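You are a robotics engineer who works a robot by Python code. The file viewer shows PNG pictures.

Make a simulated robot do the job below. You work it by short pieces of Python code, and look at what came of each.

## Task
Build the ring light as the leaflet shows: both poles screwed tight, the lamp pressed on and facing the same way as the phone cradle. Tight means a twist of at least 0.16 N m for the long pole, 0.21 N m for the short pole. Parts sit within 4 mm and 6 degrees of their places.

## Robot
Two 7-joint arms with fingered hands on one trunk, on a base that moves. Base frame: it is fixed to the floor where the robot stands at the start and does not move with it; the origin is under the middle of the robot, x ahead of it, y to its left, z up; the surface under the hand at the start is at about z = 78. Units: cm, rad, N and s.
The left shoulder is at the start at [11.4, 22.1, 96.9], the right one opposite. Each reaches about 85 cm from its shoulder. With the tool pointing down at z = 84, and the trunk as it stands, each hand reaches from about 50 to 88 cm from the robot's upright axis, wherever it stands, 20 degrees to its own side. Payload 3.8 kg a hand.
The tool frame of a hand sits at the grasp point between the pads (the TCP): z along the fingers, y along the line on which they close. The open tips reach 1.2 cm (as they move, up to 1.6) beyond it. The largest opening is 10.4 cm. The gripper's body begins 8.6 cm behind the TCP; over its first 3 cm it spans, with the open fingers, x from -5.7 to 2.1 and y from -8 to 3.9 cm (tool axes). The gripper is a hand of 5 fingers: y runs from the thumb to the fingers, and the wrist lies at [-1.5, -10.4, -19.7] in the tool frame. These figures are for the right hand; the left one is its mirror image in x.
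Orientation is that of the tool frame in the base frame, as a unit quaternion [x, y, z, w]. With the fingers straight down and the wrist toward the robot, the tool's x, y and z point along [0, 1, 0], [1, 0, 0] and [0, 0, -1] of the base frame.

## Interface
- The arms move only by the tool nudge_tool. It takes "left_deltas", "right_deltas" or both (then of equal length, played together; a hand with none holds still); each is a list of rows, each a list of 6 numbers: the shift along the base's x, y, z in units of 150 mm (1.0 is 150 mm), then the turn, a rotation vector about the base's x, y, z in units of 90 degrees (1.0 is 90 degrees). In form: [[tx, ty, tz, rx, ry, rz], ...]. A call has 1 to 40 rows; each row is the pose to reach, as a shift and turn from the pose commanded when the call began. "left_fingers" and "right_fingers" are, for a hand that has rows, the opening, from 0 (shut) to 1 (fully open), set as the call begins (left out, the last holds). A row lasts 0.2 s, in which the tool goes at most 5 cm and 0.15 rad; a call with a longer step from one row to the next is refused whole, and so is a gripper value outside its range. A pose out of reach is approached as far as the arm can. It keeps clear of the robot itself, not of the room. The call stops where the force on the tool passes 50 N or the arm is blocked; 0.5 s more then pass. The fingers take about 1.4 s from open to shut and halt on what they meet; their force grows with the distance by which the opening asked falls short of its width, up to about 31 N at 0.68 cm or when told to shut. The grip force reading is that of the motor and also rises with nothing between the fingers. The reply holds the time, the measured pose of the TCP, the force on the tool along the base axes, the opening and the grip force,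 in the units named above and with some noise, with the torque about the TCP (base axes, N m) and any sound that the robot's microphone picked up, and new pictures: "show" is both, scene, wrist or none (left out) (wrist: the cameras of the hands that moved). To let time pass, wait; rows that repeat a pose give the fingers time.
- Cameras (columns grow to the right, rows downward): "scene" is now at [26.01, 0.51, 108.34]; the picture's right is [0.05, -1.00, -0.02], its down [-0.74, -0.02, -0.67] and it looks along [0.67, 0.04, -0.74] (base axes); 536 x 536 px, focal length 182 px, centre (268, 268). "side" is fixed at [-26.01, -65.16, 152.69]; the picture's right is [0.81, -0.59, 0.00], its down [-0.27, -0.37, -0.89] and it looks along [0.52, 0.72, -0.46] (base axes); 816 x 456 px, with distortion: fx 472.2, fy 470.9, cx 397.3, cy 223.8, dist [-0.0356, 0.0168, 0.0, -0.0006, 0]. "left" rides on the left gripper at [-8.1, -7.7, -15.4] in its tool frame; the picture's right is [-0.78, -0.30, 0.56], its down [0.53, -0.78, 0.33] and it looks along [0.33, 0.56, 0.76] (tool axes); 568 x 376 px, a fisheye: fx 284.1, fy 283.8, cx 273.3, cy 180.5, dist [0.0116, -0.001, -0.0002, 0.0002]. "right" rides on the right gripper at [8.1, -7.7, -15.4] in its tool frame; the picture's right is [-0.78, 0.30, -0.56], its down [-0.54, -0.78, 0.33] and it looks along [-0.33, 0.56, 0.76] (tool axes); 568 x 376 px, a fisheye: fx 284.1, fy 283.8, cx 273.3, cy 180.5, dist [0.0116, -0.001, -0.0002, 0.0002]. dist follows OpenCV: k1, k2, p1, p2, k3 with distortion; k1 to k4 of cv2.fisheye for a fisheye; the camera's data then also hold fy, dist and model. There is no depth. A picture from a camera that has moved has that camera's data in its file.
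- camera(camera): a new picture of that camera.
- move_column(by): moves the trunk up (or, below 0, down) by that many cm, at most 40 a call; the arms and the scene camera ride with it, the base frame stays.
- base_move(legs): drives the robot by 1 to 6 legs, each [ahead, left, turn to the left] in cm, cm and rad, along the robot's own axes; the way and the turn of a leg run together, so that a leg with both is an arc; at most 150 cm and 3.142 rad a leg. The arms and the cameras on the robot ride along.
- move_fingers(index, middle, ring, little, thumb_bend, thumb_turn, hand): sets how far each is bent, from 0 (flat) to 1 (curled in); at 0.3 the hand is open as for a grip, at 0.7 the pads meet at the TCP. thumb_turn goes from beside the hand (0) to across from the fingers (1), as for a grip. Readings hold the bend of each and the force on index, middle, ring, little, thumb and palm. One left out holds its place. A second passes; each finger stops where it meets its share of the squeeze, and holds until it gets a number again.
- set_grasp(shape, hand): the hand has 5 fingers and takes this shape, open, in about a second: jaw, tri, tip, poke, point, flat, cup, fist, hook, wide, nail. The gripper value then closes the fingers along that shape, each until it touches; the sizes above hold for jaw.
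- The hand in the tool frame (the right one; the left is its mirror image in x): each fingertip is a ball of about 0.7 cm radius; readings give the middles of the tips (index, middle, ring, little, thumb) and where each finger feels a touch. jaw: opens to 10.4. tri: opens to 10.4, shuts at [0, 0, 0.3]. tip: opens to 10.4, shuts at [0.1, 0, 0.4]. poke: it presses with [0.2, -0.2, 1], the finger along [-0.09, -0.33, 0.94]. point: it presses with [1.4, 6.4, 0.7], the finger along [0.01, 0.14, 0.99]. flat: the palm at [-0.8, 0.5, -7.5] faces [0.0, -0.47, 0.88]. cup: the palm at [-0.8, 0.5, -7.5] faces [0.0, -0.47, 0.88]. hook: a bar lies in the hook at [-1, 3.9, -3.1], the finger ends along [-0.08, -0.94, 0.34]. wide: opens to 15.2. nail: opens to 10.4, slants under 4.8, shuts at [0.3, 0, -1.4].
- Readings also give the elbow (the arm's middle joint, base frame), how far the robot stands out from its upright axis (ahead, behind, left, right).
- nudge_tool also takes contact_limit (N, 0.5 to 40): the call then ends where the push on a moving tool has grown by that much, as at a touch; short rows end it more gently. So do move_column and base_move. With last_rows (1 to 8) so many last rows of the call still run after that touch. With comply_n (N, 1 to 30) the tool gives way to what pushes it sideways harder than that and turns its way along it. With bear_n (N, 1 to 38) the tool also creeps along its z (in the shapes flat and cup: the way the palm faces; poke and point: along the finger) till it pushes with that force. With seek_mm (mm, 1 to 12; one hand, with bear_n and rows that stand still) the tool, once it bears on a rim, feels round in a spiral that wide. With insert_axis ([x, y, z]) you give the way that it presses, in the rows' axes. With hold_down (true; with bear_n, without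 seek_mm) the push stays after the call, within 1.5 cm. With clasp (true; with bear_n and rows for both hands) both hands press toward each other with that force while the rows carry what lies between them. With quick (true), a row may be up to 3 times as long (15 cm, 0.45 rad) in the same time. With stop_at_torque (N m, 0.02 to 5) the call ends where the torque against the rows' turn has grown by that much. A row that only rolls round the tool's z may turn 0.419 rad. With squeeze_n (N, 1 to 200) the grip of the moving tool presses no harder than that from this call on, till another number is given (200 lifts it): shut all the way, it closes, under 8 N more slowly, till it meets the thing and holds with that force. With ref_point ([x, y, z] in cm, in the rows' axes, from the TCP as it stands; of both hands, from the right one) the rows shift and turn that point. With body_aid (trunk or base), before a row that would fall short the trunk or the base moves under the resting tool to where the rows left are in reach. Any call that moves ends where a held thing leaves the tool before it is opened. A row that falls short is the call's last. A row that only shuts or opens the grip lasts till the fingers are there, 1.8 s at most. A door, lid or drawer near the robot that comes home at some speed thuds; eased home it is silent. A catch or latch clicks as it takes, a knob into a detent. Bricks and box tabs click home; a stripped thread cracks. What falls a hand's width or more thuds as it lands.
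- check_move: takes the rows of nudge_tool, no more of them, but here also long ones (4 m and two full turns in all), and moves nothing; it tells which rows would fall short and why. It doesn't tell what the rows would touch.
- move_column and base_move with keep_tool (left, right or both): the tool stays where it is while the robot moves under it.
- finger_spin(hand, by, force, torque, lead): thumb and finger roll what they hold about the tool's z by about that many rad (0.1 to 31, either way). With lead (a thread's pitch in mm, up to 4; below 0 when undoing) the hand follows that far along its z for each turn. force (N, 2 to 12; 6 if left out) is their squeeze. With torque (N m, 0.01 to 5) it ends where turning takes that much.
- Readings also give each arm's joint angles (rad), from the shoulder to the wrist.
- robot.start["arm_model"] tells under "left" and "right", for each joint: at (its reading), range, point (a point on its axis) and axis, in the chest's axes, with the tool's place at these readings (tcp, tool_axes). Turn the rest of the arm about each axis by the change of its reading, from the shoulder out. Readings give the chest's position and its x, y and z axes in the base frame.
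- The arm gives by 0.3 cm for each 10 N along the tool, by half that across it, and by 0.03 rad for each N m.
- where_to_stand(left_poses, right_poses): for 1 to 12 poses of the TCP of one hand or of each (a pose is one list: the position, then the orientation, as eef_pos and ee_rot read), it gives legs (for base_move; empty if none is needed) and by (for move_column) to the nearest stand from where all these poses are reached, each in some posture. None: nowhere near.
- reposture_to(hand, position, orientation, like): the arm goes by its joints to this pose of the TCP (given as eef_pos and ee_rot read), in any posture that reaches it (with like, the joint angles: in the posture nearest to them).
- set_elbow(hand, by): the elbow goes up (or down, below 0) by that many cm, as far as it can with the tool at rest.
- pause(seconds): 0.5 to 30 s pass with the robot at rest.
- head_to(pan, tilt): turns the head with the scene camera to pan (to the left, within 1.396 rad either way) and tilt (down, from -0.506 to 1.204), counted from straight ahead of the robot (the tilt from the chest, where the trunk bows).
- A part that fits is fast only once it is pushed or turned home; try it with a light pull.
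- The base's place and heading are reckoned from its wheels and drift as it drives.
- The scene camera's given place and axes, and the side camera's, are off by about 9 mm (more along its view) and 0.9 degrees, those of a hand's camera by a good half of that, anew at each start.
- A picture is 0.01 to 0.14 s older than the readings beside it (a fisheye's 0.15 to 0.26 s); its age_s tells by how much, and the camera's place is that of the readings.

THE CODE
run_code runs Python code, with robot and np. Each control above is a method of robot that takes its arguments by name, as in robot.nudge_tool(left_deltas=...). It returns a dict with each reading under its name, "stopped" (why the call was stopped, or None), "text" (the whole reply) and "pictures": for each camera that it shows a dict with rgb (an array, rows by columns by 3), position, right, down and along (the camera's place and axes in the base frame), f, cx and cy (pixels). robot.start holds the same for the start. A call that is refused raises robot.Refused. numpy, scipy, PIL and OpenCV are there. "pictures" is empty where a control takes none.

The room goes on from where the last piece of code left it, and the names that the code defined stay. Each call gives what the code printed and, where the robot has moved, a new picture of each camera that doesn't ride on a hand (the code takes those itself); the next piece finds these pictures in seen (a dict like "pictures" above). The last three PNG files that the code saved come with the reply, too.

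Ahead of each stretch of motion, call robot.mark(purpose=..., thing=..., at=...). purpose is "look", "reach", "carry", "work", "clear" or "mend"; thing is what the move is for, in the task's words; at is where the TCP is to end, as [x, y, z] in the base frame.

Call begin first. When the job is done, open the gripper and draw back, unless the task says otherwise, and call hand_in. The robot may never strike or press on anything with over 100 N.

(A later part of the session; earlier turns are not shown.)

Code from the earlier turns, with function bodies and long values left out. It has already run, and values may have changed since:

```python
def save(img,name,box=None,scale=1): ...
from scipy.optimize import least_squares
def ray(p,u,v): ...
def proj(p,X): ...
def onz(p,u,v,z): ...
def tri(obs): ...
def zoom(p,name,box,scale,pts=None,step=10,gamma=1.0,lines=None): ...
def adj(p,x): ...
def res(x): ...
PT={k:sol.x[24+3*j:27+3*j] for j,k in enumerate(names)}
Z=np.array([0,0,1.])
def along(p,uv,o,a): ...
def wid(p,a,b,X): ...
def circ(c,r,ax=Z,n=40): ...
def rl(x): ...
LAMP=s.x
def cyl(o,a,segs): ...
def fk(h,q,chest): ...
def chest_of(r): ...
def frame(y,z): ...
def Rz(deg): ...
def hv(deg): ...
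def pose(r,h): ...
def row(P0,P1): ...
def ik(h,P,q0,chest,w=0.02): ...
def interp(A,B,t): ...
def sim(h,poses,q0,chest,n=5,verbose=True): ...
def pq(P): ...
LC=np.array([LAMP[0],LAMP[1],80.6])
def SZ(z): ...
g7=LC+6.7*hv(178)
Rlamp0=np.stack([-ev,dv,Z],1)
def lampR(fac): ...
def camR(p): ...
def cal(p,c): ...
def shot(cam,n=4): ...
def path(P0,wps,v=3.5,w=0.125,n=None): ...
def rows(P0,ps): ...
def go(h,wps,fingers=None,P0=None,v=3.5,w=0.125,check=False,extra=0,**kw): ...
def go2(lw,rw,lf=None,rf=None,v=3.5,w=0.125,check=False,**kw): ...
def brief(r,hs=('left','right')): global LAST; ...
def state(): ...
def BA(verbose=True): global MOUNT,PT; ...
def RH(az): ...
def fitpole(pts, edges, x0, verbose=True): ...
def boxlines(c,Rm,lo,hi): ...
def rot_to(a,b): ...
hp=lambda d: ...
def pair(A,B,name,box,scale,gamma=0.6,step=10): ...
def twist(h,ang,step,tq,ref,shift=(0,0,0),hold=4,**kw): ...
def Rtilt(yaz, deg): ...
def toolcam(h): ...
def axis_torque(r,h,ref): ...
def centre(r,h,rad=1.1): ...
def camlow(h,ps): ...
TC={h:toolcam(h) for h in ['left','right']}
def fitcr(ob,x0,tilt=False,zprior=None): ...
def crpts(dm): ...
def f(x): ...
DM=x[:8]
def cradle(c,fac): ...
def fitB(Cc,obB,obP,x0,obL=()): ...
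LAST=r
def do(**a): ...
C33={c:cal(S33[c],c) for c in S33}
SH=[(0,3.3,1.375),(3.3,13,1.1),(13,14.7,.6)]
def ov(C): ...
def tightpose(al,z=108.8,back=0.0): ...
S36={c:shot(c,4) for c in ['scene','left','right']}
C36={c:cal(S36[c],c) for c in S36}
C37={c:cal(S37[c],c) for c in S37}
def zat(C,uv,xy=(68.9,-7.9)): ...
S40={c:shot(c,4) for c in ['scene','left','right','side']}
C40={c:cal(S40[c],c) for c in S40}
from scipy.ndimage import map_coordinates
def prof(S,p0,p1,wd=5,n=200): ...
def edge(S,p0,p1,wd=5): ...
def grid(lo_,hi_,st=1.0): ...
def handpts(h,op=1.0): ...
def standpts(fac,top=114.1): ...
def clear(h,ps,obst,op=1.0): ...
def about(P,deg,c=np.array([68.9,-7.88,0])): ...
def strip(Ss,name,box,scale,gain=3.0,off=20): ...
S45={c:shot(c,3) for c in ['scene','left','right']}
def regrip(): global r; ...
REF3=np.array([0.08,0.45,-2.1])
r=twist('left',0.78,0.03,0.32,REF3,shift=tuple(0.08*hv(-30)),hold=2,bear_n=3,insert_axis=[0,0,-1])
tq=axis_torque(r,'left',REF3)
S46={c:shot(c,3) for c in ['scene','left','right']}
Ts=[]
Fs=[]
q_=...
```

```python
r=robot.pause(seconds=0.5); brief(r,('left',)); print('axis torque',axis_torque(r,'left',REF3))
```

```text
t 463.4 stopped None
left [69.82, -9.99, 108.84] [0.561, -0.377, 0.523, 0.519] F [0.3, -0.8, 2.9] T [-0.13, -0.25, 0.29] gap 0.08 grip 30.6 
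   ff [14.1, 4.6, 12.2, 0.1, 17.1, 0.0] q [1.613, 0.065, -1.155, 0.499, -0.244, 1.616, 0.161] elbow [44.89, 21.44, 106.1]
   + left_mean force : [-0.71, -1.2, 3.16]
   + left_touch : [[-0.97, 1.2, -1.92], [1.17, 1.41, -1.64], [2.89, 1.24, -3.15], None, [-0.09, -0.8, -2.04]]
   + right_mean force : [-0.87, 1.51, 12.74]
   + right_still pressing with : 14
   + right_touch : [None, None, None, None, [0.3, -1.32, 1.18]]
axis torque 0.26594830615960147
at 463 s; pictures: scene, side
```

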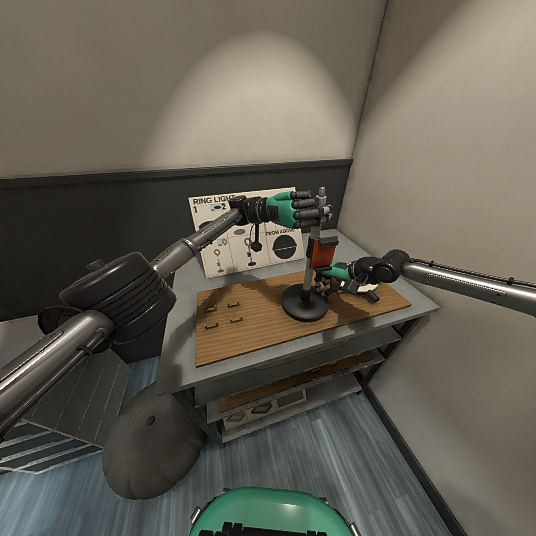

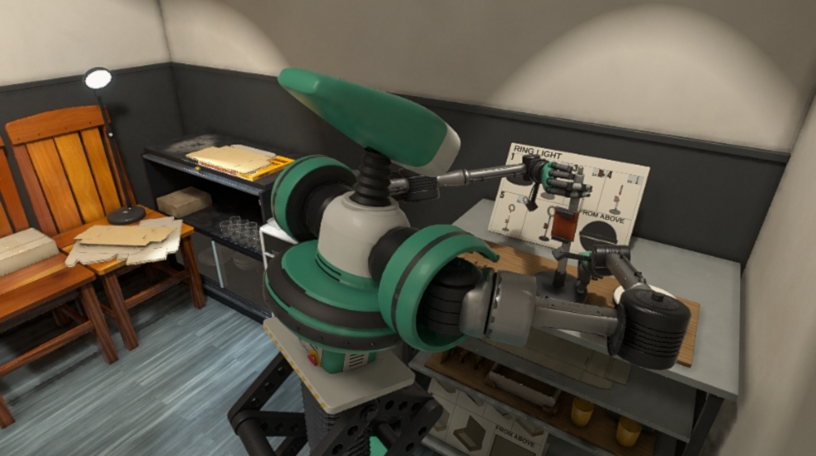

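```python
print(LAMP if 'LAMP' in globals() else None); print(LC); print(g7); print(Rlamp0); print({k:v for k,v in PT.items() if 'lamp' in k or 'rail' in k})
zoom(S36['right'],'a.png',(200,250,320,376),7,gamma=0.7)
zoom(S40['right'],'b.png',(0,0,568,376),2,gamma=0.7,step=40)
zoom(S40['side'],'c.png',(595,270,705,345),9,gamma=0.7)
```

```text
[ 80.051 -26.246  81.396   8.16    5.312]
[ 80.051 -26.246  80.6  ]
[ 73.355 -26.012  80.6  ]
[[ 0.341  0.94   0.   ]
 [-0.94   0.341  0.   ]
 [-0.     0.     1.   ]]
{'lampsock': array([ 69.218, -29.979,  81.499])}
at 463 s; pictures: a.png, b.png, c.png
```

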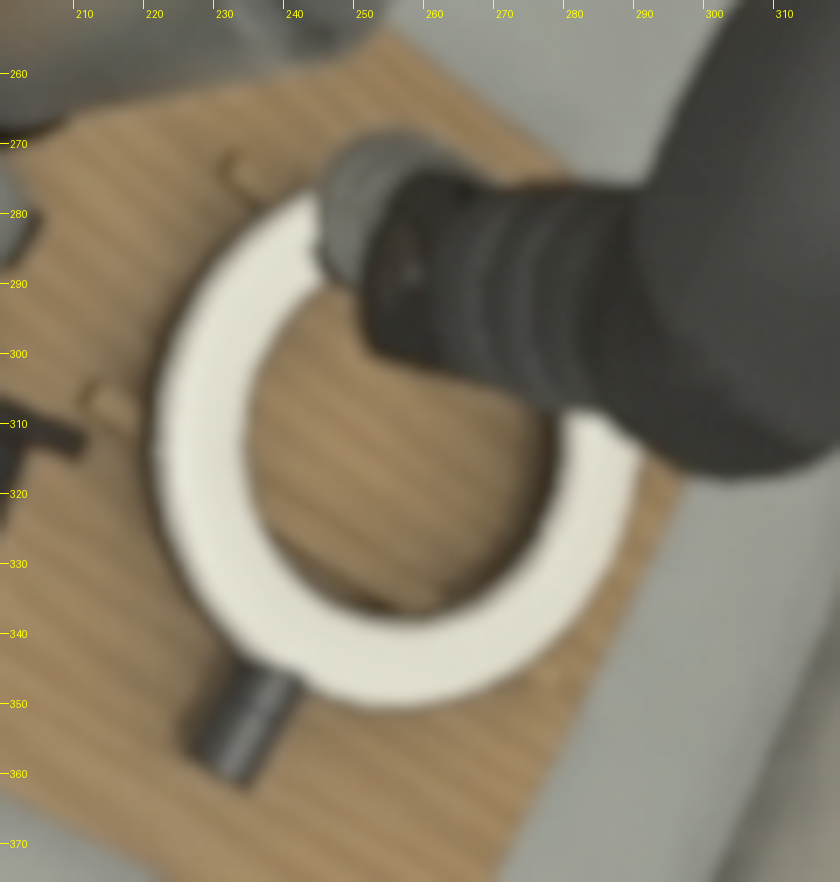

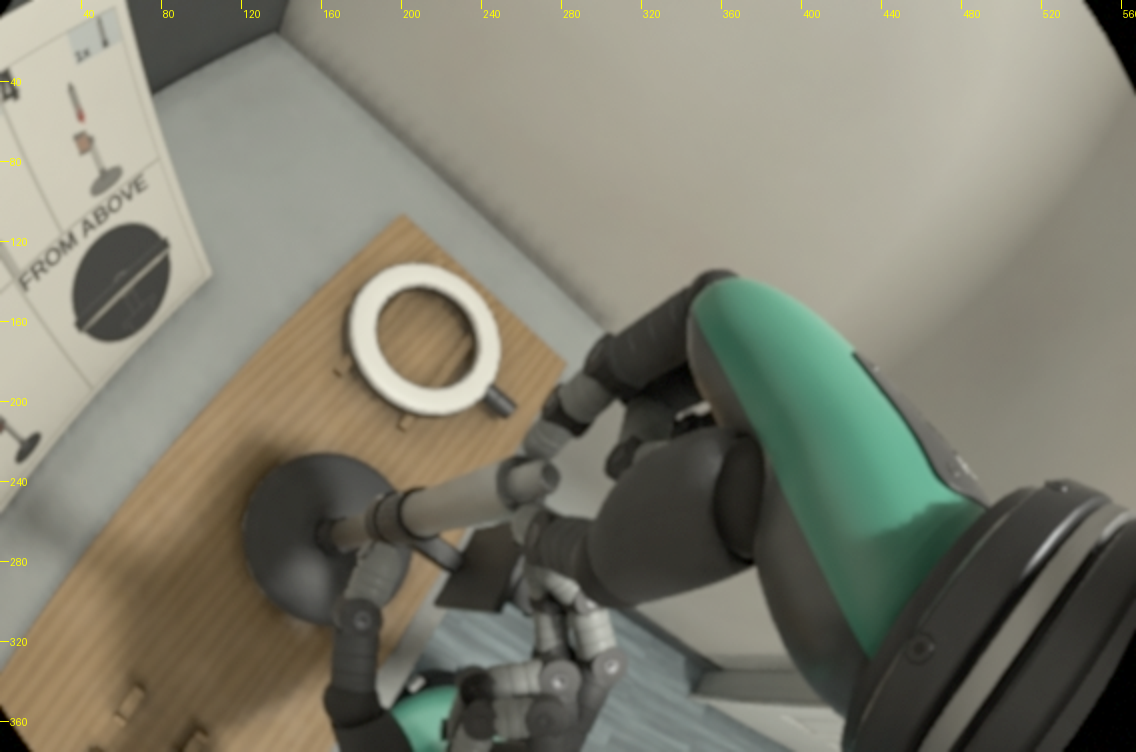

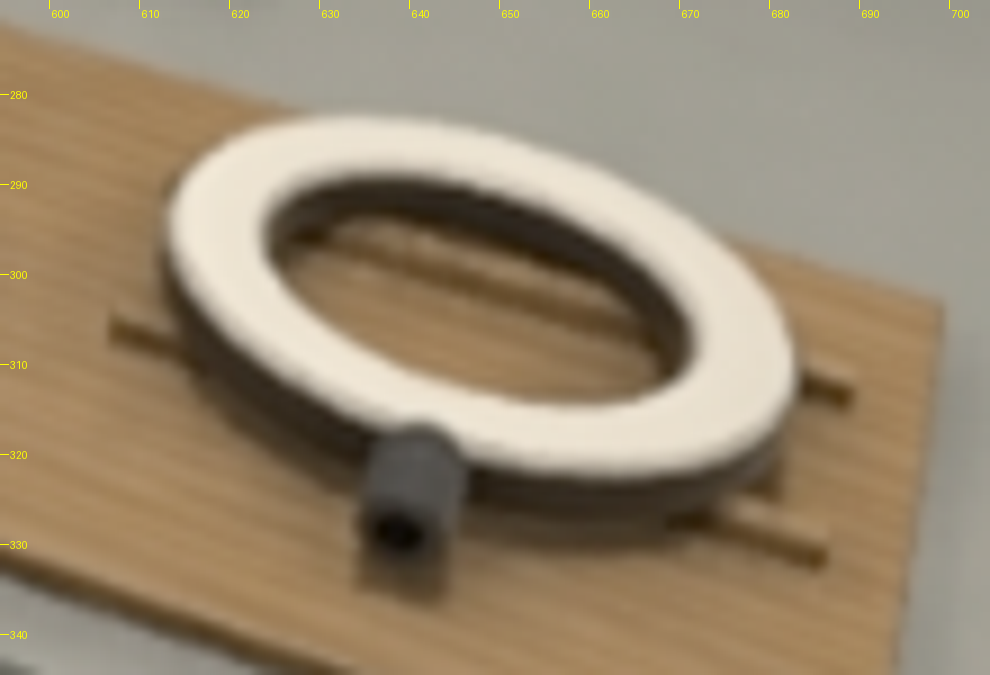

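```python
def ringedges(C,c,Rm,rad,sign,n=48,sw=0.9,thr=35):
    # sub-pixel edge of the white face along radii; sign=+1: white inside
    g=C['rgb'].astype(float)[:,:,1:].mean(2); out=[]
    for th in np.linspace(0,2*np.pi,n,endpoint=False):
        d=Rm@np.array([np.cos(th),np.sin(th),0]); t=np.linspace(-sw,sw,61)
        P=proj(C,c+np.outer(rad+t*sign,d))
        if (P<2).any() or (P[:,0]>g.shape[1]-3).any() or (P[:,1]>g.shape[0]-3).any(): continue
        v=map_coordinates(g,[P[:,1],P[:,0]],order=1)
        hi_=v[:6].mean(); lo_=v[25:].min()
        if hi_<165 or hi_-lo_<thr: continue
        m=(hi_+lo_)/2; i=np.argmax(v<m)
        if i<4: continue
        f=(v[i-1]-m)/(v[i-1]-v[i]); out.append(P[i-1]+f*(P[i]-P[i-1]))
    return np.array(out)
Cs={'scene':C40['scene'],'side':C40['side'],'r40':C40['right'],'r36':C36['right'],'r33':C33['right'],'r37':C37['right']}
c0=np.array([80.1,-26.4,82.0])
E={k:(ringedges(C,c0,np.eye(3),8.1,1),ringedges(C,c0,np.eye(3),5.3,-1)) for k,C in Cs.items()}
print({k:(len(v[0]),len(v[1])) for k,v in E.items()})
def f(x):
    r=list(x[5:]/0.15)
    for i,(k,C) in enumerate(Cs.items()):
        Ca=adj(C,np.concatenate([x[5+3*i:8+3*i],np.zeros(3)]))
        for e,rad in zip(E[k],x[3:5]):
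            for uv in e: r.append((np.linalg.norm(onz(Ca,*uv,x[2])[:2]-x[:2])-rad)/0.15)
    return np.array(r)
s_=least_squares(f,list(c0)+[8.1,5.3]+[0]*3*len(Cs),loss='soft_l1'); print(s_.x[:5],np.sqrt(np.mean(s_.fun**2)),s_.x[5:].reshape(-1,3))
LF=s_.x[:5]
zoom(S40['right'],'a.png',(160,120,270,220),9,gamma=0.7,pts=np.concatenate(E['r40']))
zoom(S40['scene'],'b.png',(320,255,390,310),13,gamma=0.7,pts=np.concatenate(E['scene']))
```

```text
{'scene': (48, 48), 'side': (48, 48), 'r40': (48, 48), 'r36': (32, 32), 'r33': (36, 37), 'r37': (33, 36)}
[ 79.875 -26.202  81.975   7.924   5.452] 0.6434267619090664 [[-0.035 -0.009 -0.066]
 [-0.02   0.225  0.036]
 [ 0.075 -0.035 -0.086]
 [-0.003 -0.039  0.041]
 [-0.041  0.004 -0.003]
 [ 0.03  -0.051  0.071]]
at 463 s; pictures: a.png, b.png
```

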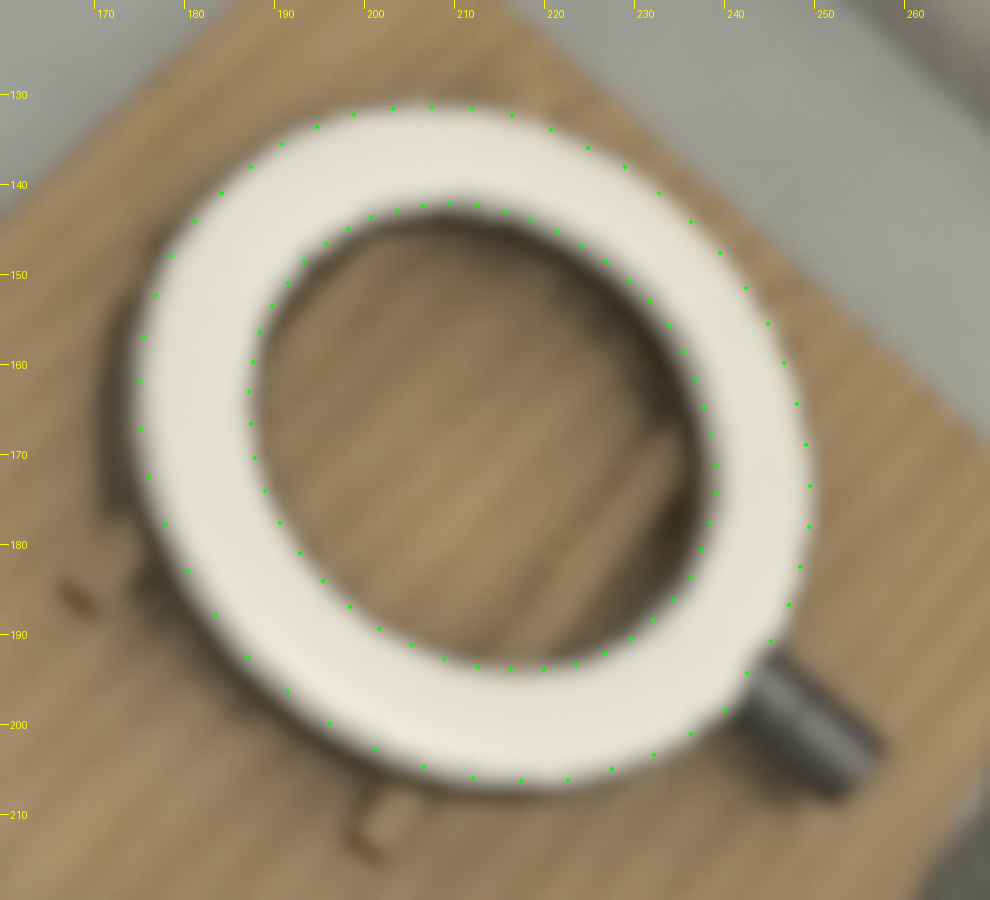

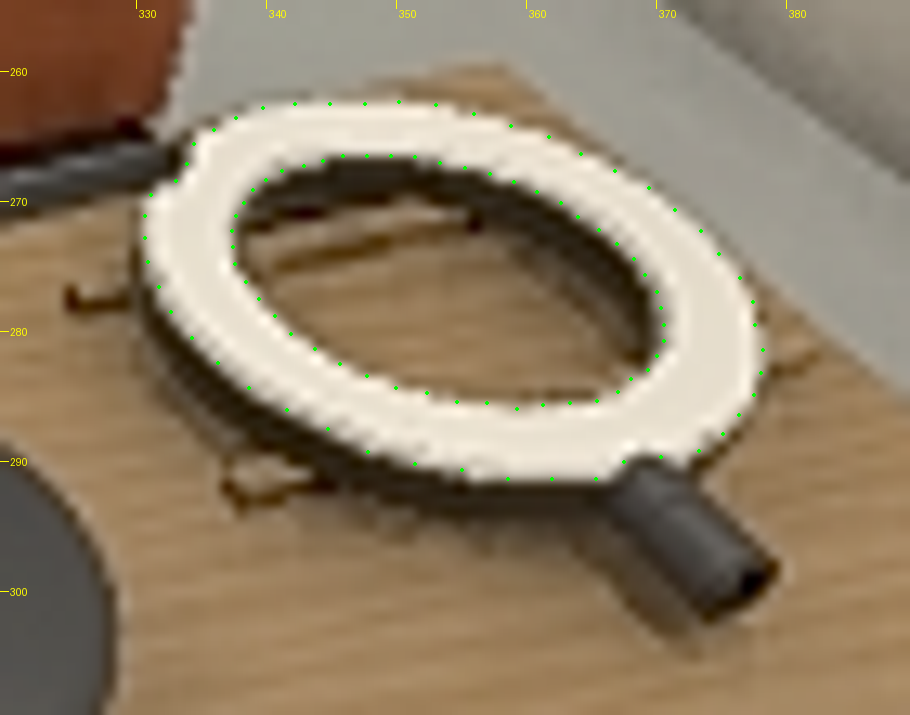

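```python
Ca={k:adj(C,np.concatenate([s_.x[5+3*i:8+3*i],np.zeros(3)])) for i,(k,C) in enumerate(Cs.items())}
sock,e=tri([(Ca['r40'],255.3,205.3),(Ca['scene'],376.6,299.3),(Ca['side'],638.8,328.7),(Ca['r36'],230.7,359.8)]); print('sock',sock,e)
dd=sock[:2]-LF[:2]; print('neck az',np.degrees(np.arctan2(dd[1],dd[0]))%360,np.linalg.norm(dd))
print('near rail end',tri([(Ca['r40'],201.3,211.3),(Ca['scene'],338,291),(Ca['side'],607.8,304),(Ca['r36'],213,306.5)]))
print('far rail end',tri([(Ca['r40'],169.5,184),(Ca['scene'],325.5,276.3),(Ca['r36'],233,274)]))
NA=np.degrees(np.arctan2(dd[1],dd[0]))%360
def lampl(c,Rm,zf=0.75,zb=-1.0):
    # c: ring centre on the neck's axis; Rm columns: right, up (away from the neck), face normal
    n=Rm[:,2]; u=Rm[:,1]
    return [circ(c+n*zf,7.92,n,60),circ(c+n*zf,5.45,n,60),circ(c+n*zb,8.1,n,60),circ(c+n*zb,5.3,n,60)]+cyl(c-u*11.2,u,[(0,3.2,1.1)])+[circ(c-u*11.2,0.65,u)]
RL0=frame(-hv(NA),Z); LC=np.array([LF[0],LF[1],sock[2]])
rails=[np.array([LC*[1,1,0]+hv(NA)*a_+hv(NA+90)*t+[0,0,80] for t in (-10,10)]) for a_ in (-4.8,-4.2,4.2,4.8)]
for k,nm,box,sc in [('side','a.png',(595,270,705,345),9),('scene','b.png',(320,255,390,310),13),('r40','c.png',(160,120,270,220),9)]:
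    zoom(Ca[k],nm,box,sc,gamma=0.7,lines=[proj(Ca[k],l) for l in lampl(LC,RL0,LF[2]-sock[2])+rails])
```

```text
sock [ 69.235 -30.046  81.251] [0.1, 0.09, 0.09, 0.15]
neck az 199.86149483236463 11.313332587868963
near rail end (array([ 73.7  , -19.708,  79.978]), [0.2, 0.09, 0.11, 0.18])
far rail end (array([ 81.118, -17.022,  80.168]), [0.13, 0.08, 0.17])
at 463 s; pictures: a.png, b.png, c.png
```

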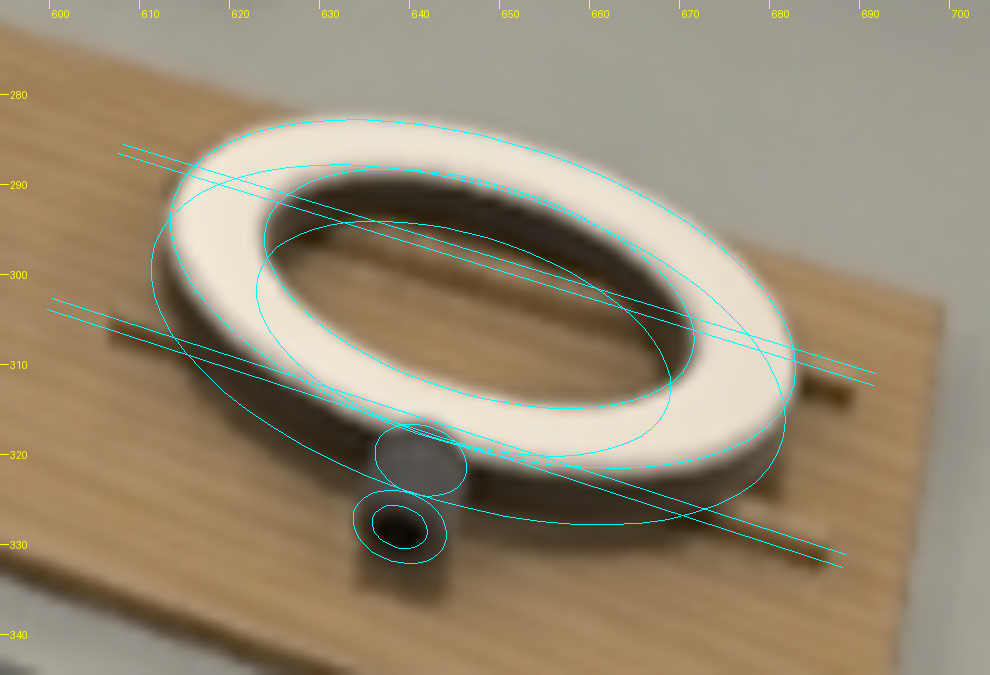

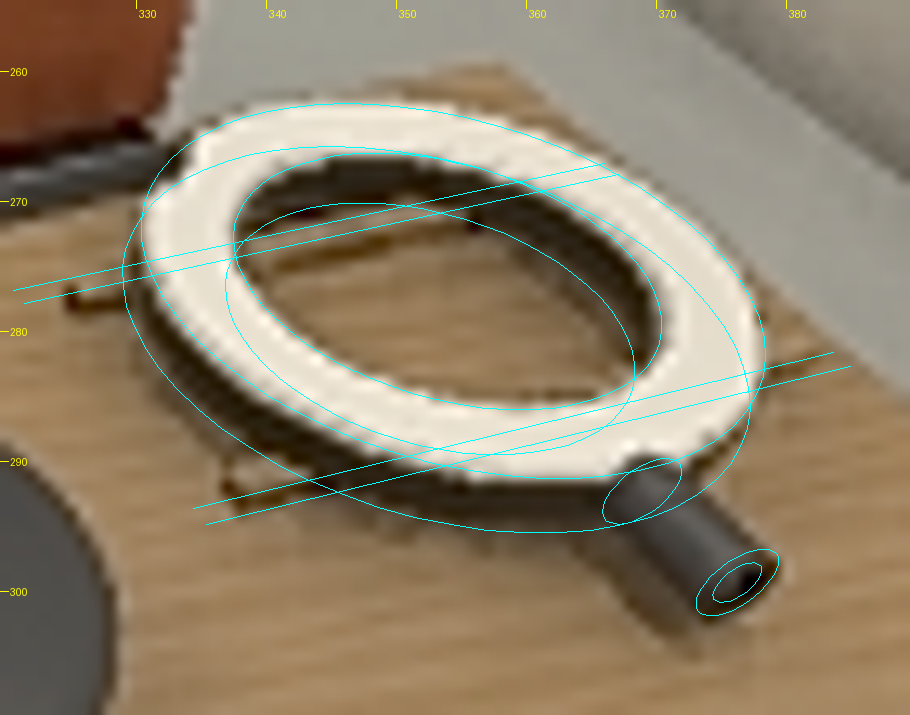

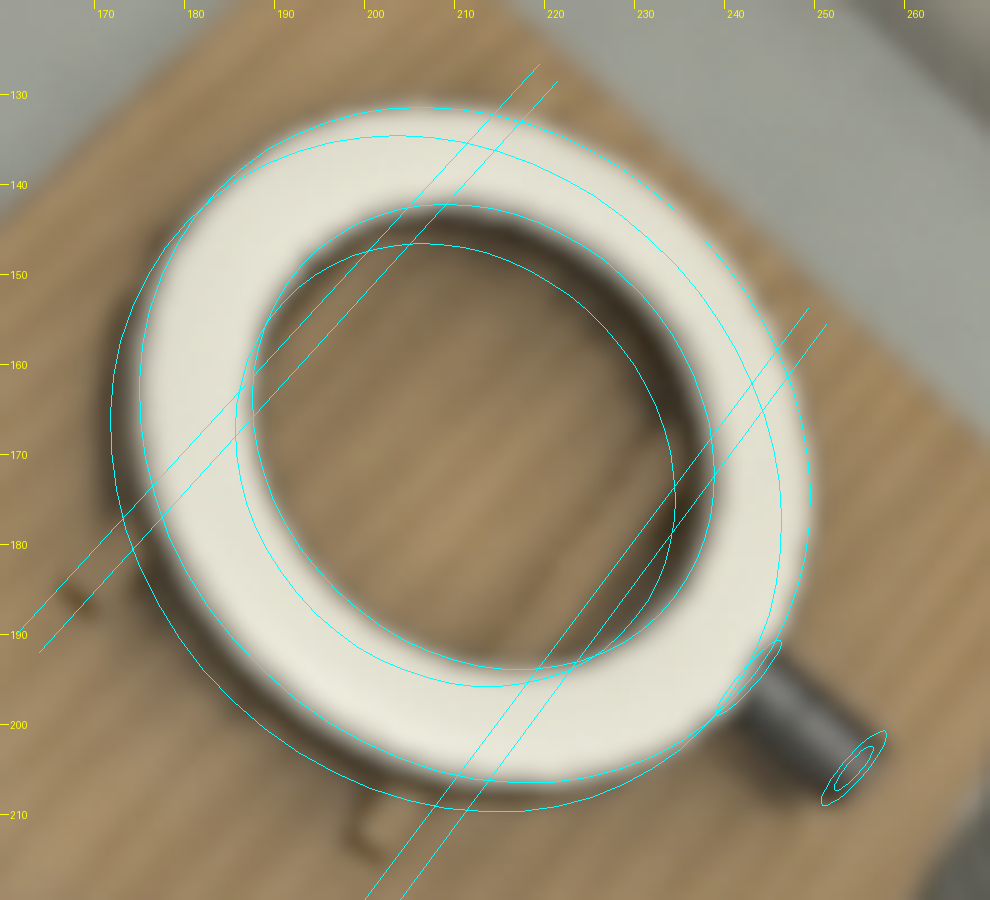

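```python
print(DM); print(crpts(DM))
S46['side']=shot('side',4); C46={c:cal(S46[c],c) for c in S46}
zoom(S46['scene'],'a.png',(295,228,345,280),17,gamma=0.7,step=5)
zoom(S46['left'],'b.png',(230,0,450,220),4.5,gamma=0.6,step=20)
zoom(S46['side'],'c.png',(545,195,590,250),16,gamma=0.7,step=5)
```

```text
[ 5.05   2.692  5.61  -2.154  6.757  1.989  5.562 -1.166]
{'ring': [0, 0, 0], 'tf': [np.float64(5.050092747395644), np.float64(-2.691878456394464), np.float64(5.60975874988449)], 'tn': [np.float64(5.050092747395644), np.float64(2.691878456394464), np.float64(5.60975874988449)], 'bf': [np.float64(5.050092747395644), np.float64(-2.691878456394464), np.float64(-2.1537812727240917)], 'bn': [np.float64(5.050092747395644), np.float64(2.691878456394464), np.float64(-2.1537812727240917)], 'jf': [np.float64(6.757496426223435), np.float64(-1.9892512381647753), np.float64(5.5621437459756775)], 'jn': [np.float64(6.757496426223435), np.float64(1.9892512381647753), np.float64(5.5621437459756775)], 'lf': [np.float64(6.757496426223435), np.float64(-1.9892512381647753), np.float64(-1.166205956849376)], 'ln': [np.float64(6.757496426223435), np.float64(1.9892512381647753), np.float64(-1.166205956849376)]}
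at 463 s; pictures: a.png, b.png, c.png
```

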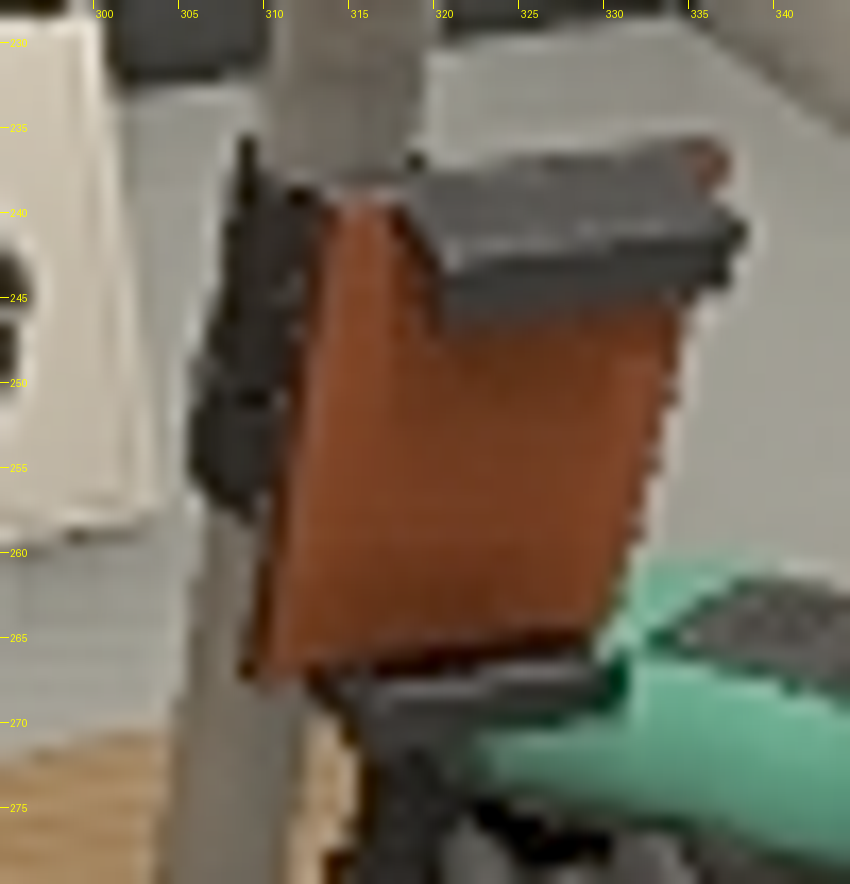

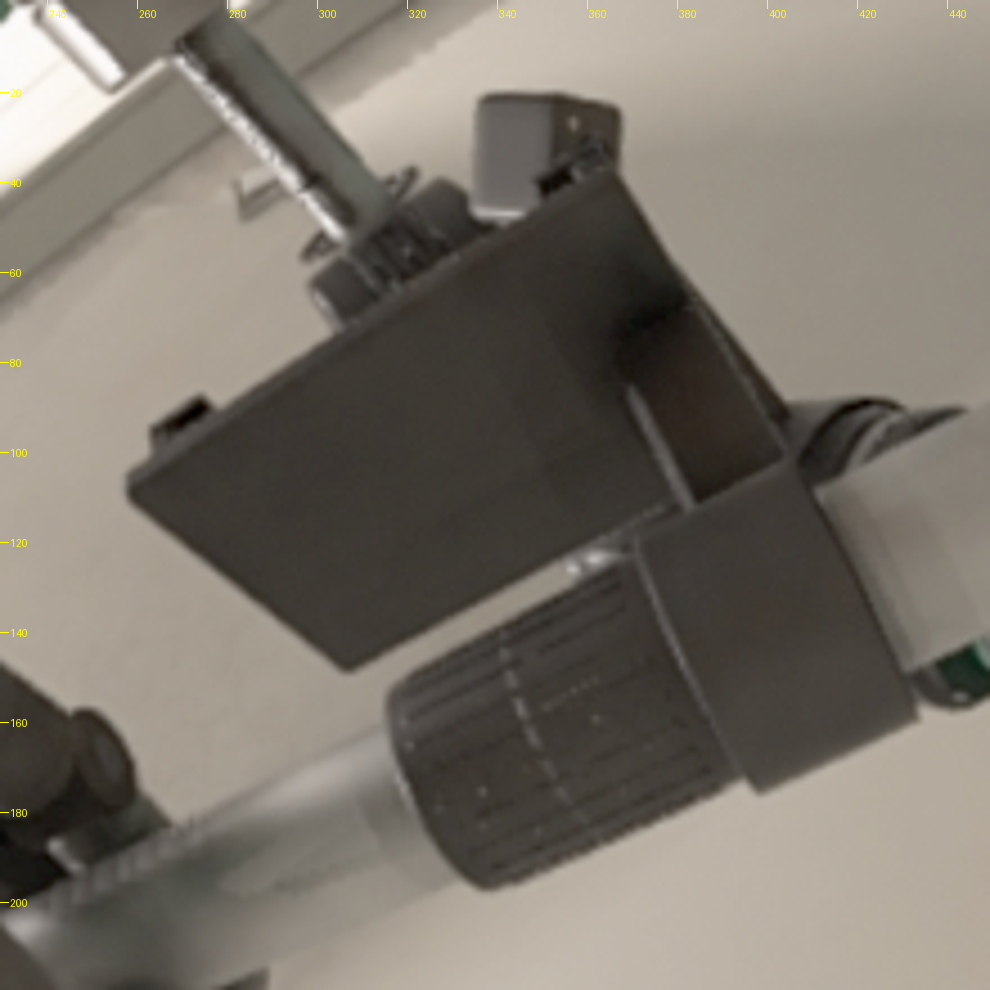

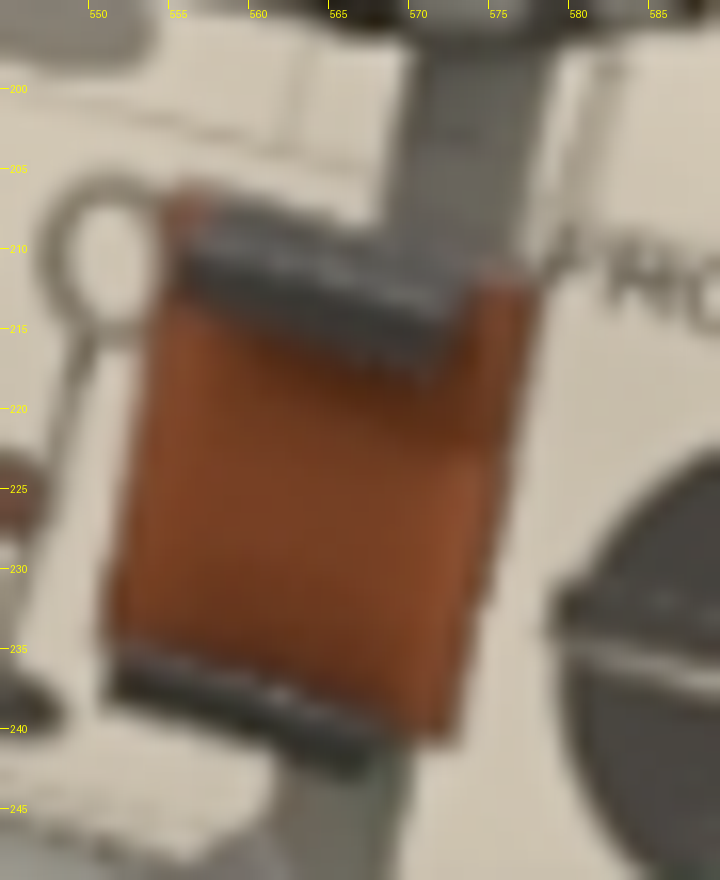

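```python
obB=[('scene',dict(tf=(313.5,239.3),tn=(337.3,236.3),bf=(309.3,268),jf=(320.7,242.5),jn=(338.5,240.7)),0.5),('side',dict(tf=(554.7,207),tn=(578.3,212.2),bn=(572.8,241.2),jf=(556,210),jn=(573,213.8)),0.6)]
obL=[('scene',(314.7,232),0.3),('scene',(307.6,275),0.3),('side',(574.2,200),0.3),('side',(564.8,247),0.3)]
cc,Rc,pp=fitB({c:C46[c] for c in ['scene','side']},obB,[],[68.9,-7.9,99.4,192],obL)
def crfull(c,fac):
    Rm=Rz(fac); return cyl(c,-Z,[(0,2.0,1.5)])+boxlines(c,Rm,[4.6,-2.69,-2.15],[5.05,2.69,5.61])+boxlines(c,Rm,[5.05,-1.99,4.6],[6.76,1.99,5.56])+boxlines(c,Rm,[5.05,-1.99,-2.15],[6.76,1.99,-1.17])
for fac,nm in [(190,'a.png'),(194,'b.png')]:
    zoom(S46['left'],nm,(230,0,450,220),4,gamma=0.6,step=20,lines=[proj(C46['left'],l) for l in crfull(np.array([68.9,-7.9,99.5]),fac)])
```

```text
rms 0.5422006671770021 ring top [69.01  -7.905 99.601] bottom [69.043 -7.911 97.601] facing 196.71810612575624 axis [-0.016  0.003  1.   ] tilt 0.9578087608890973 pole [68.917 -7.842]
at 463 s; pictures: a.png, b.png
```

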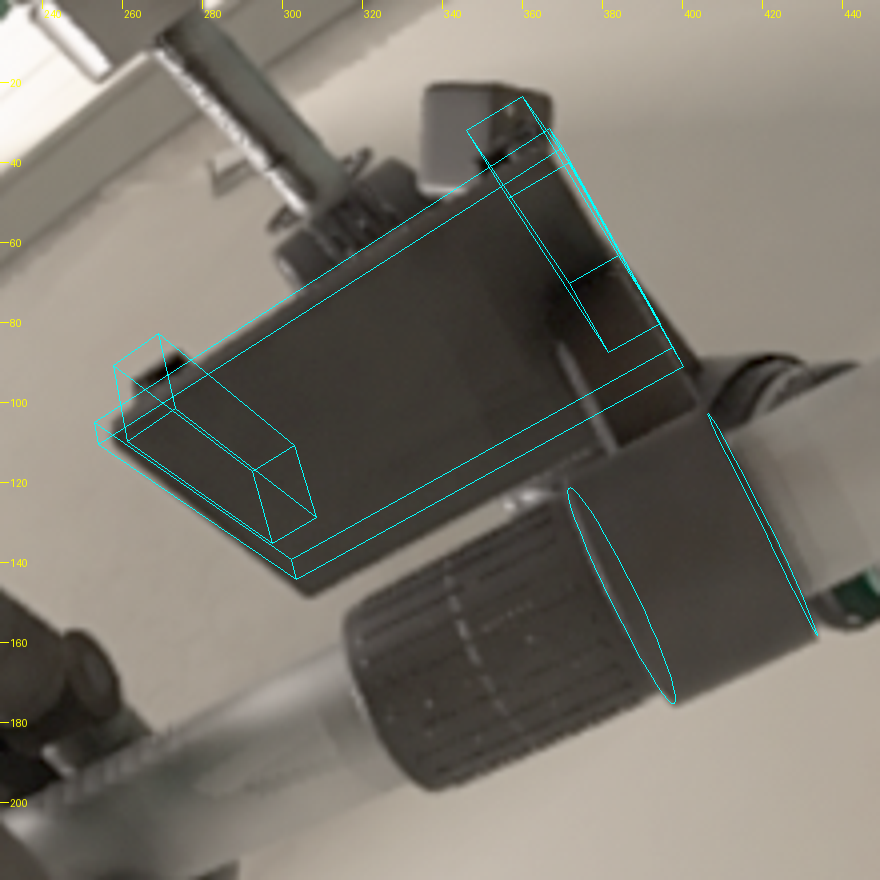

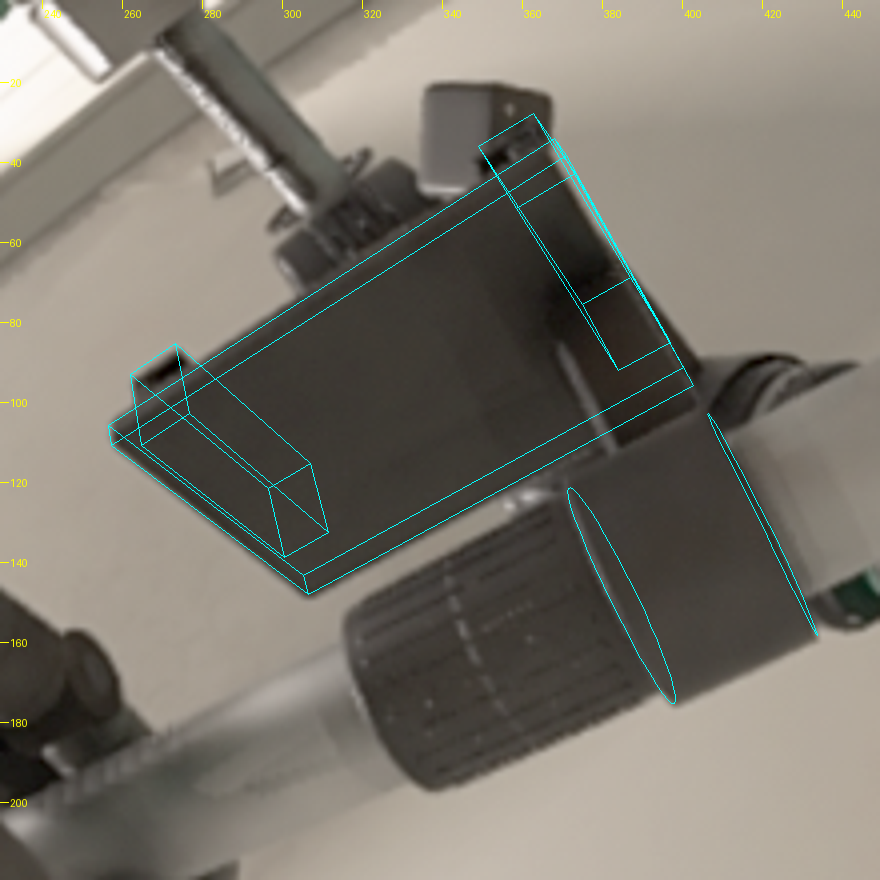

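```python
FAC=195.5
RL1=lampR(FAC); print(RL0,RL1)
ob=standpts(FAC)
def lampplan(dl,zt=81.85):
    d=hv(NA+dl); G=(np.array([LC[0],LC[1],zt])+6.7*d,frame(-d,-Z))
    rel=(G[1].T@(LC-G[0]),G[1].T@RL0)
    return G,rel
def toolfor(c,RL,rel):
    Rm=RL@rel[1].T; return c-Rm@rel[0],Rm
for dl in (-20,20):
    G,rel=lampplan(dl)
    F1=toolfor(SZ(114.7+11.3),RL1,rel); F0=toolfor(SZ(112.45+11.3),RL1,rel)
    mid=interp((G[0]+[0,0,6],G[1]),F1,0.5); mid=(np.array([68,-24,106.]),mid[1])
    print('delta',dl)
    q=sim('right',[(G[0]+[0,0,6],G[1]),G,(G[0]+[0,0,6],G[1]),mid,(F1[0]+[0,-6,1],F1[1]),F1,F0,(F0[0]+hv(FAC)*8,F0[1])],LAST['right_joint angles'],chest_of(LAST))
    so=rel[0]-11.3*rel[1][:,1]
    print('socket in tool',so,proj(TC['right'],so),proj(TC['right'],so-2*rel[1][:,1]), clear('right',[F0],ob[ob[:,2]<112],2.6))
    zoom(S40['right'],'a.png' if dl<0 else 'b.png',(0,0,568,376),1.8,gamma=0.7,step=40,lines=[proj(TC['right'],l) for l in lampl(*rel)+cyl(so-0.5*rel[1][:,1],-rel[1][:,1],[(0,1.7,0.6),(1.7,8,1.1)])])
```

```text
[[ 0.34   0.941  0.   ]
 [-0.941  0.34   0.   ]
 [ 0.    -0.     1.   ]] [[ 0.267  0.    -0.964]
 [-0.964  0.    -0.267]
 [ 0.     1.     0.   ]]
delta -20
   [ 73.2 -26.2  87.8] q [ 1.48  0.95 -1.25  1.6   1.01 -1.14  0.69] err 0.00 worst 0.00 elbow [ 34. -44. 105.] wrist [ 63. -28. 108.]
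   [ 73.2 -26.2  81.8] q [ 1.33  0.93 -1.21  1.57  0.91 -1.05  0.71] err 0.00 worst 0.00 elbow [ 34. -44. 102.] wrist [ 63. -28. 102.]
   [ 73.2 -26.2  87.8] q [ 1.43  0.94 -1.18  1.6   0.99 -1.16  0.67] err 0.00 worst 0.00 elbow [ 34. -44. 104.] wrist [ 63. -28. 108.]
   [ 68. -24. 106.] q [ 1.22  1.39 -0.9   2.25  0.4  -0.81  1.41] err 0.00 worst 0.00 elbow [ 23. -50. 107.] wrist [ 47. -28. 113.]
   [ 67.7 -11.8 120.7] q [ 0.9   0.65 -0.62  2.21 -0.74 -0.88  1.67] err 0.00 worst 0.00 elbow [ 33. -38.  93.] wrist [ 48. -15. 110.]
   [ 67.7  -5.8 119.7] q [ 0.85  0.37 -0.65  2.14 -0.88 -0.85  1.52] err 0.00 worst 0.00 elbow [ 34. -31.  89.] wrist [ 48.  -9. 109.]
   [ 67.7  -5.8 117.5] q [ 0.79  0.38 -0.65  2.14 -0.96 -0.82  1.58] err 0.00 worst 0.00 elbow [ 33. -31.  88.] wrist [ 48.  -9. 107.]
   [ 60.   -8.  117.5] q [ 0.59  0.44 -0.6   2.44 -0.93 -0.87  1.44] err 0.00 worst 0.00 elbow [ 28. -33.  86.] wrist [ 40. -11. 107.]
socket in tool [-3.865 -3.919  0.599] [[295.766 309.684]] [[295.843 337.665]] [(1.6, [-4, -4, -2])]
delta 20
   [ 74.7 -30.5  87.8] q [ 1.43  0.89 -1.08  1.2   1.59 -1.12 -0.51] err 0.00 worst 0.00 elbow [ 35. -43. 104.] wrist [ 68. -38. 108.]
   [ 74.7 -30.5  81.8] q [ 1.26  0.84 -0.96  1.16  1.51 -1.07 -0.57] err 0.00 worst 0.00 elbow [ 35. -42. 101.] wrist [ 68. -38. 102.]
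   [ 74.7 -30.5  87.8] q [ 1.35  0.86 -0.94  1.2   1.51 -1.17 -0.51] err 0.00 worst 0.00 elbow [ 35. -43. 103.] wrist [ 68. -38. 108.]
   [ 68. -24. 106.] q [ 1.    1.42 -0.64  2.07  1.32 -0.37 -0.03] err 0.00 worst 0.00 elbow [ 22. -51. 107.] wrist [ 50. -35. 113.]
   [ 68.9 -16.2 120.7] q [ 0.7   0.66 -0.19  2.11  0.35 -0.16  0.14] err 0.00 worst 0.00 elbow [ 29. -40.  91.] wrist [ 51. -26. 111.]
   [ 68.9 -10.2 119.7] q [ 0.72  0.46 -0.29  2.12  0.17 -0.24  0.11] err 0.00 worst 0.00 elbow [ 31. -34.  88.] wrist [ 51. -20. 110.]
   [ 68.9 -10.2 117.5] q [ 0.66  0.46 -0.29  2.12  0.1  -0.19  0.16] err 0.00 worst 0.00 elbow [ 30. -34.  87.] wrist [ 51. -20. 108.]
   [ 61.2 -12.4 117.5] q [ 0.43  0.56 -0.14  2.41  0.09 -0.26  0.23] err 0.00 worst 0.00 elbow [ 24. -37.  86.] wrist [ 44. -22. 108.]
socket in tool [ 3.865 -3.919  0.599] [[196.191 263.367]] [[173.009 287.182]] [(2.2, [2, -4, -2])]
at 463 s; pictures: a.png, b.png
```

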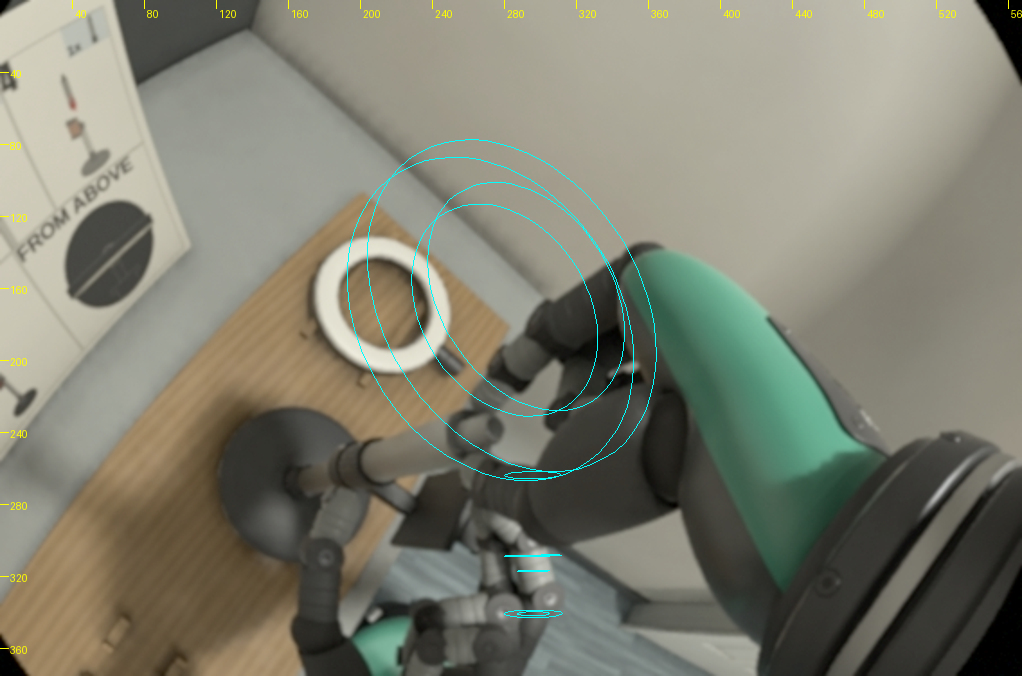

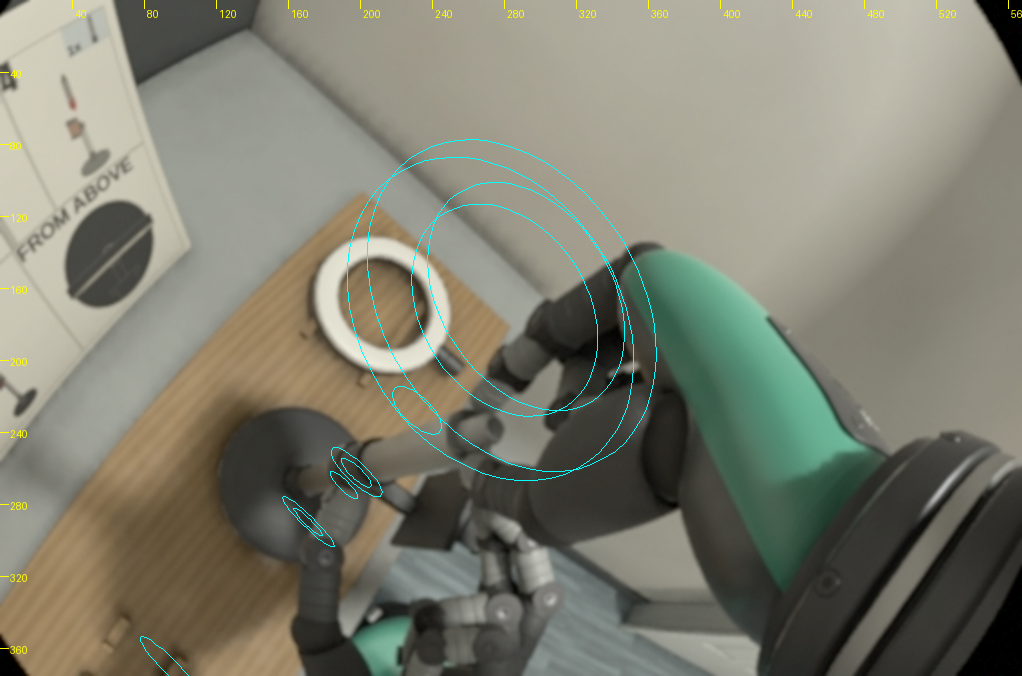

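```python
s=state(); pl,Rl=s['left']; pr,Rr=s['right']
DL=-19.5
G,rel=lampplan(DL)
LV=(np.array([63.5,6.5,115.5]),RH(-56))
b=-hv(-79)
lps=[(pl+b*d,Rl) for d in (0.25,0.5,0.8,1.4)]
lps+=path(lps[-1],[(pl+b*5.5+[-0.3,0,0.3],Rz(3)@Rl),LV],2.4,0.06,n=12)
rps=[(pr,Rr)]*4+path((pr,Rr),[(pr+[0.5,-1.6,2.6],Rr),(G[0]+[0,0,5.5],G[1])],2.2,0.1,n=12)
print(clear('left',lps[3:],ob,5))
print(clear('right',rps[3:],ob,1))
q=sim('left',lps[3::3],LAST['left_joint angles'],chest_of(LAST))
print(robot.check_move(left_deltas=rows(s['left'],lps),right_deltas=rows(s['right'],rps))['text'])
print([round(float(np.linalg.norm(a_[0]-b_[0])),2) for a_,b_ in zip(lps[1:],lps[:-1])])
Tl=TC['left']; tolv=lambda X:(np.atleast_2d(X)-LV[0])@LV[1]
zoom(S36['left'],'a.png',(0,0,568,376),1.8,gamma=0.7,step=40,lines=[proj(Tl,tolv(l)) for l in lampl(SZ(126),RL1)+cyl(SZ(99.45),Z,SH)+crfull(SZ(99.45),FAC)])
```

```text
[(0.1, [-1, 1, -2]), (0.1, [2, 0, -1]), (0.2, [-2, 1, 0]), (0.9, [-2, 0, 1]), (3.1, [-2, 0, 1]), (5.2, [-2, 0, 1]), (7.1, [-2, 4, 1]), (8.7, [-2, 4, 1]), (10.1, [-2, 2, 1]), (11.2, [-2, 2, 1]), (12.1, [-2, 3, 1]), (12.6, [-2, 3, 1]), (12.8, [-2, 3, 1])]
[(1.7, [2, 3, -9]), (1.8, [2, 3, -9]), (2.4, [2, 4, -12]), (3.8, [2, 4, -11]), (5.8, [2, 4, -9]), (5.9, [10, -7, -15]), (5.7, [10, -7, -15]), (5.3, [10, -7, -15]), (4.6, [11, -9, -17]), (4.1, [11, -9, -17]), (3.9, [11, -9, -17]), (3.8, [11, -9, -17]), (3.8, [11, -9, -17])]
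   [ 69.6  -8.6 108.8] q [ 1.63  0.13 -1.26  0.57 -0.14  1.6   0.14] err 0.00 worst 0.01 elbow [ 45.  23. 106.] wrist [ 76.  13. 107.]
   [ 68.5  -4.7 109.1] q [ 1.56  0.35 -1.22  0.89 -0.15  1.47  0.17] err 0.00 worst 0.00 elbow [ 44.  30. 105.] wrist [ 74.  17. 107.]
   [ 66.3   1.2 111. ] q [ 1.5   0.66 -1.13  1.28 -0.2   1.27  0.24] err 0.00 worst 0.00 elbow [ 40.  38. 104.] wrist [ 69.  23. 110.]
   [ 64.5   5.  113.7] q [ 1.49  0.87 -1.06  1.54 -0.28  1.11  0.33] err 0.00 worst 0.00 elbow [ 36.  43. 105.] wrist [ 64.  27. 114.]
   [ 63.5   6.5 115.5] q [ 1.5   0.95 -1.01  1.65 -0.35  1.03  0.41] err 0.00 worst 0.00 elbow [ 34.  45. 106.] wrist [ 61.  29. 117.]
every row is in reach
left fingertips at the last pose, as now bent (base frame): [[63.3, 6.3, 114.7], [63.5, 6.5, 116.4], [60.1, 12.1, 117.9], [59.9, 12.8, 119.1], [63.7, 6.8, 115.5]]
right fingertips at the last pose, as now bent (base frame): [[74.0, -26.4, 86.0], [72.7, -27.4, 91.1], [72.4, -29.0, 91.9], [72.3, -30.2, 92.5], [72.1, -26.5, 86.2]]
[0.25, 0.3, 0.6, 0.45, 1.35, 2.24, 2.24, 2.24, 2.15, 1.88, 1.67, 1.53, 1.42, 0.81, 0.26]
at 463 s; pictures: scene, side, a.png
```

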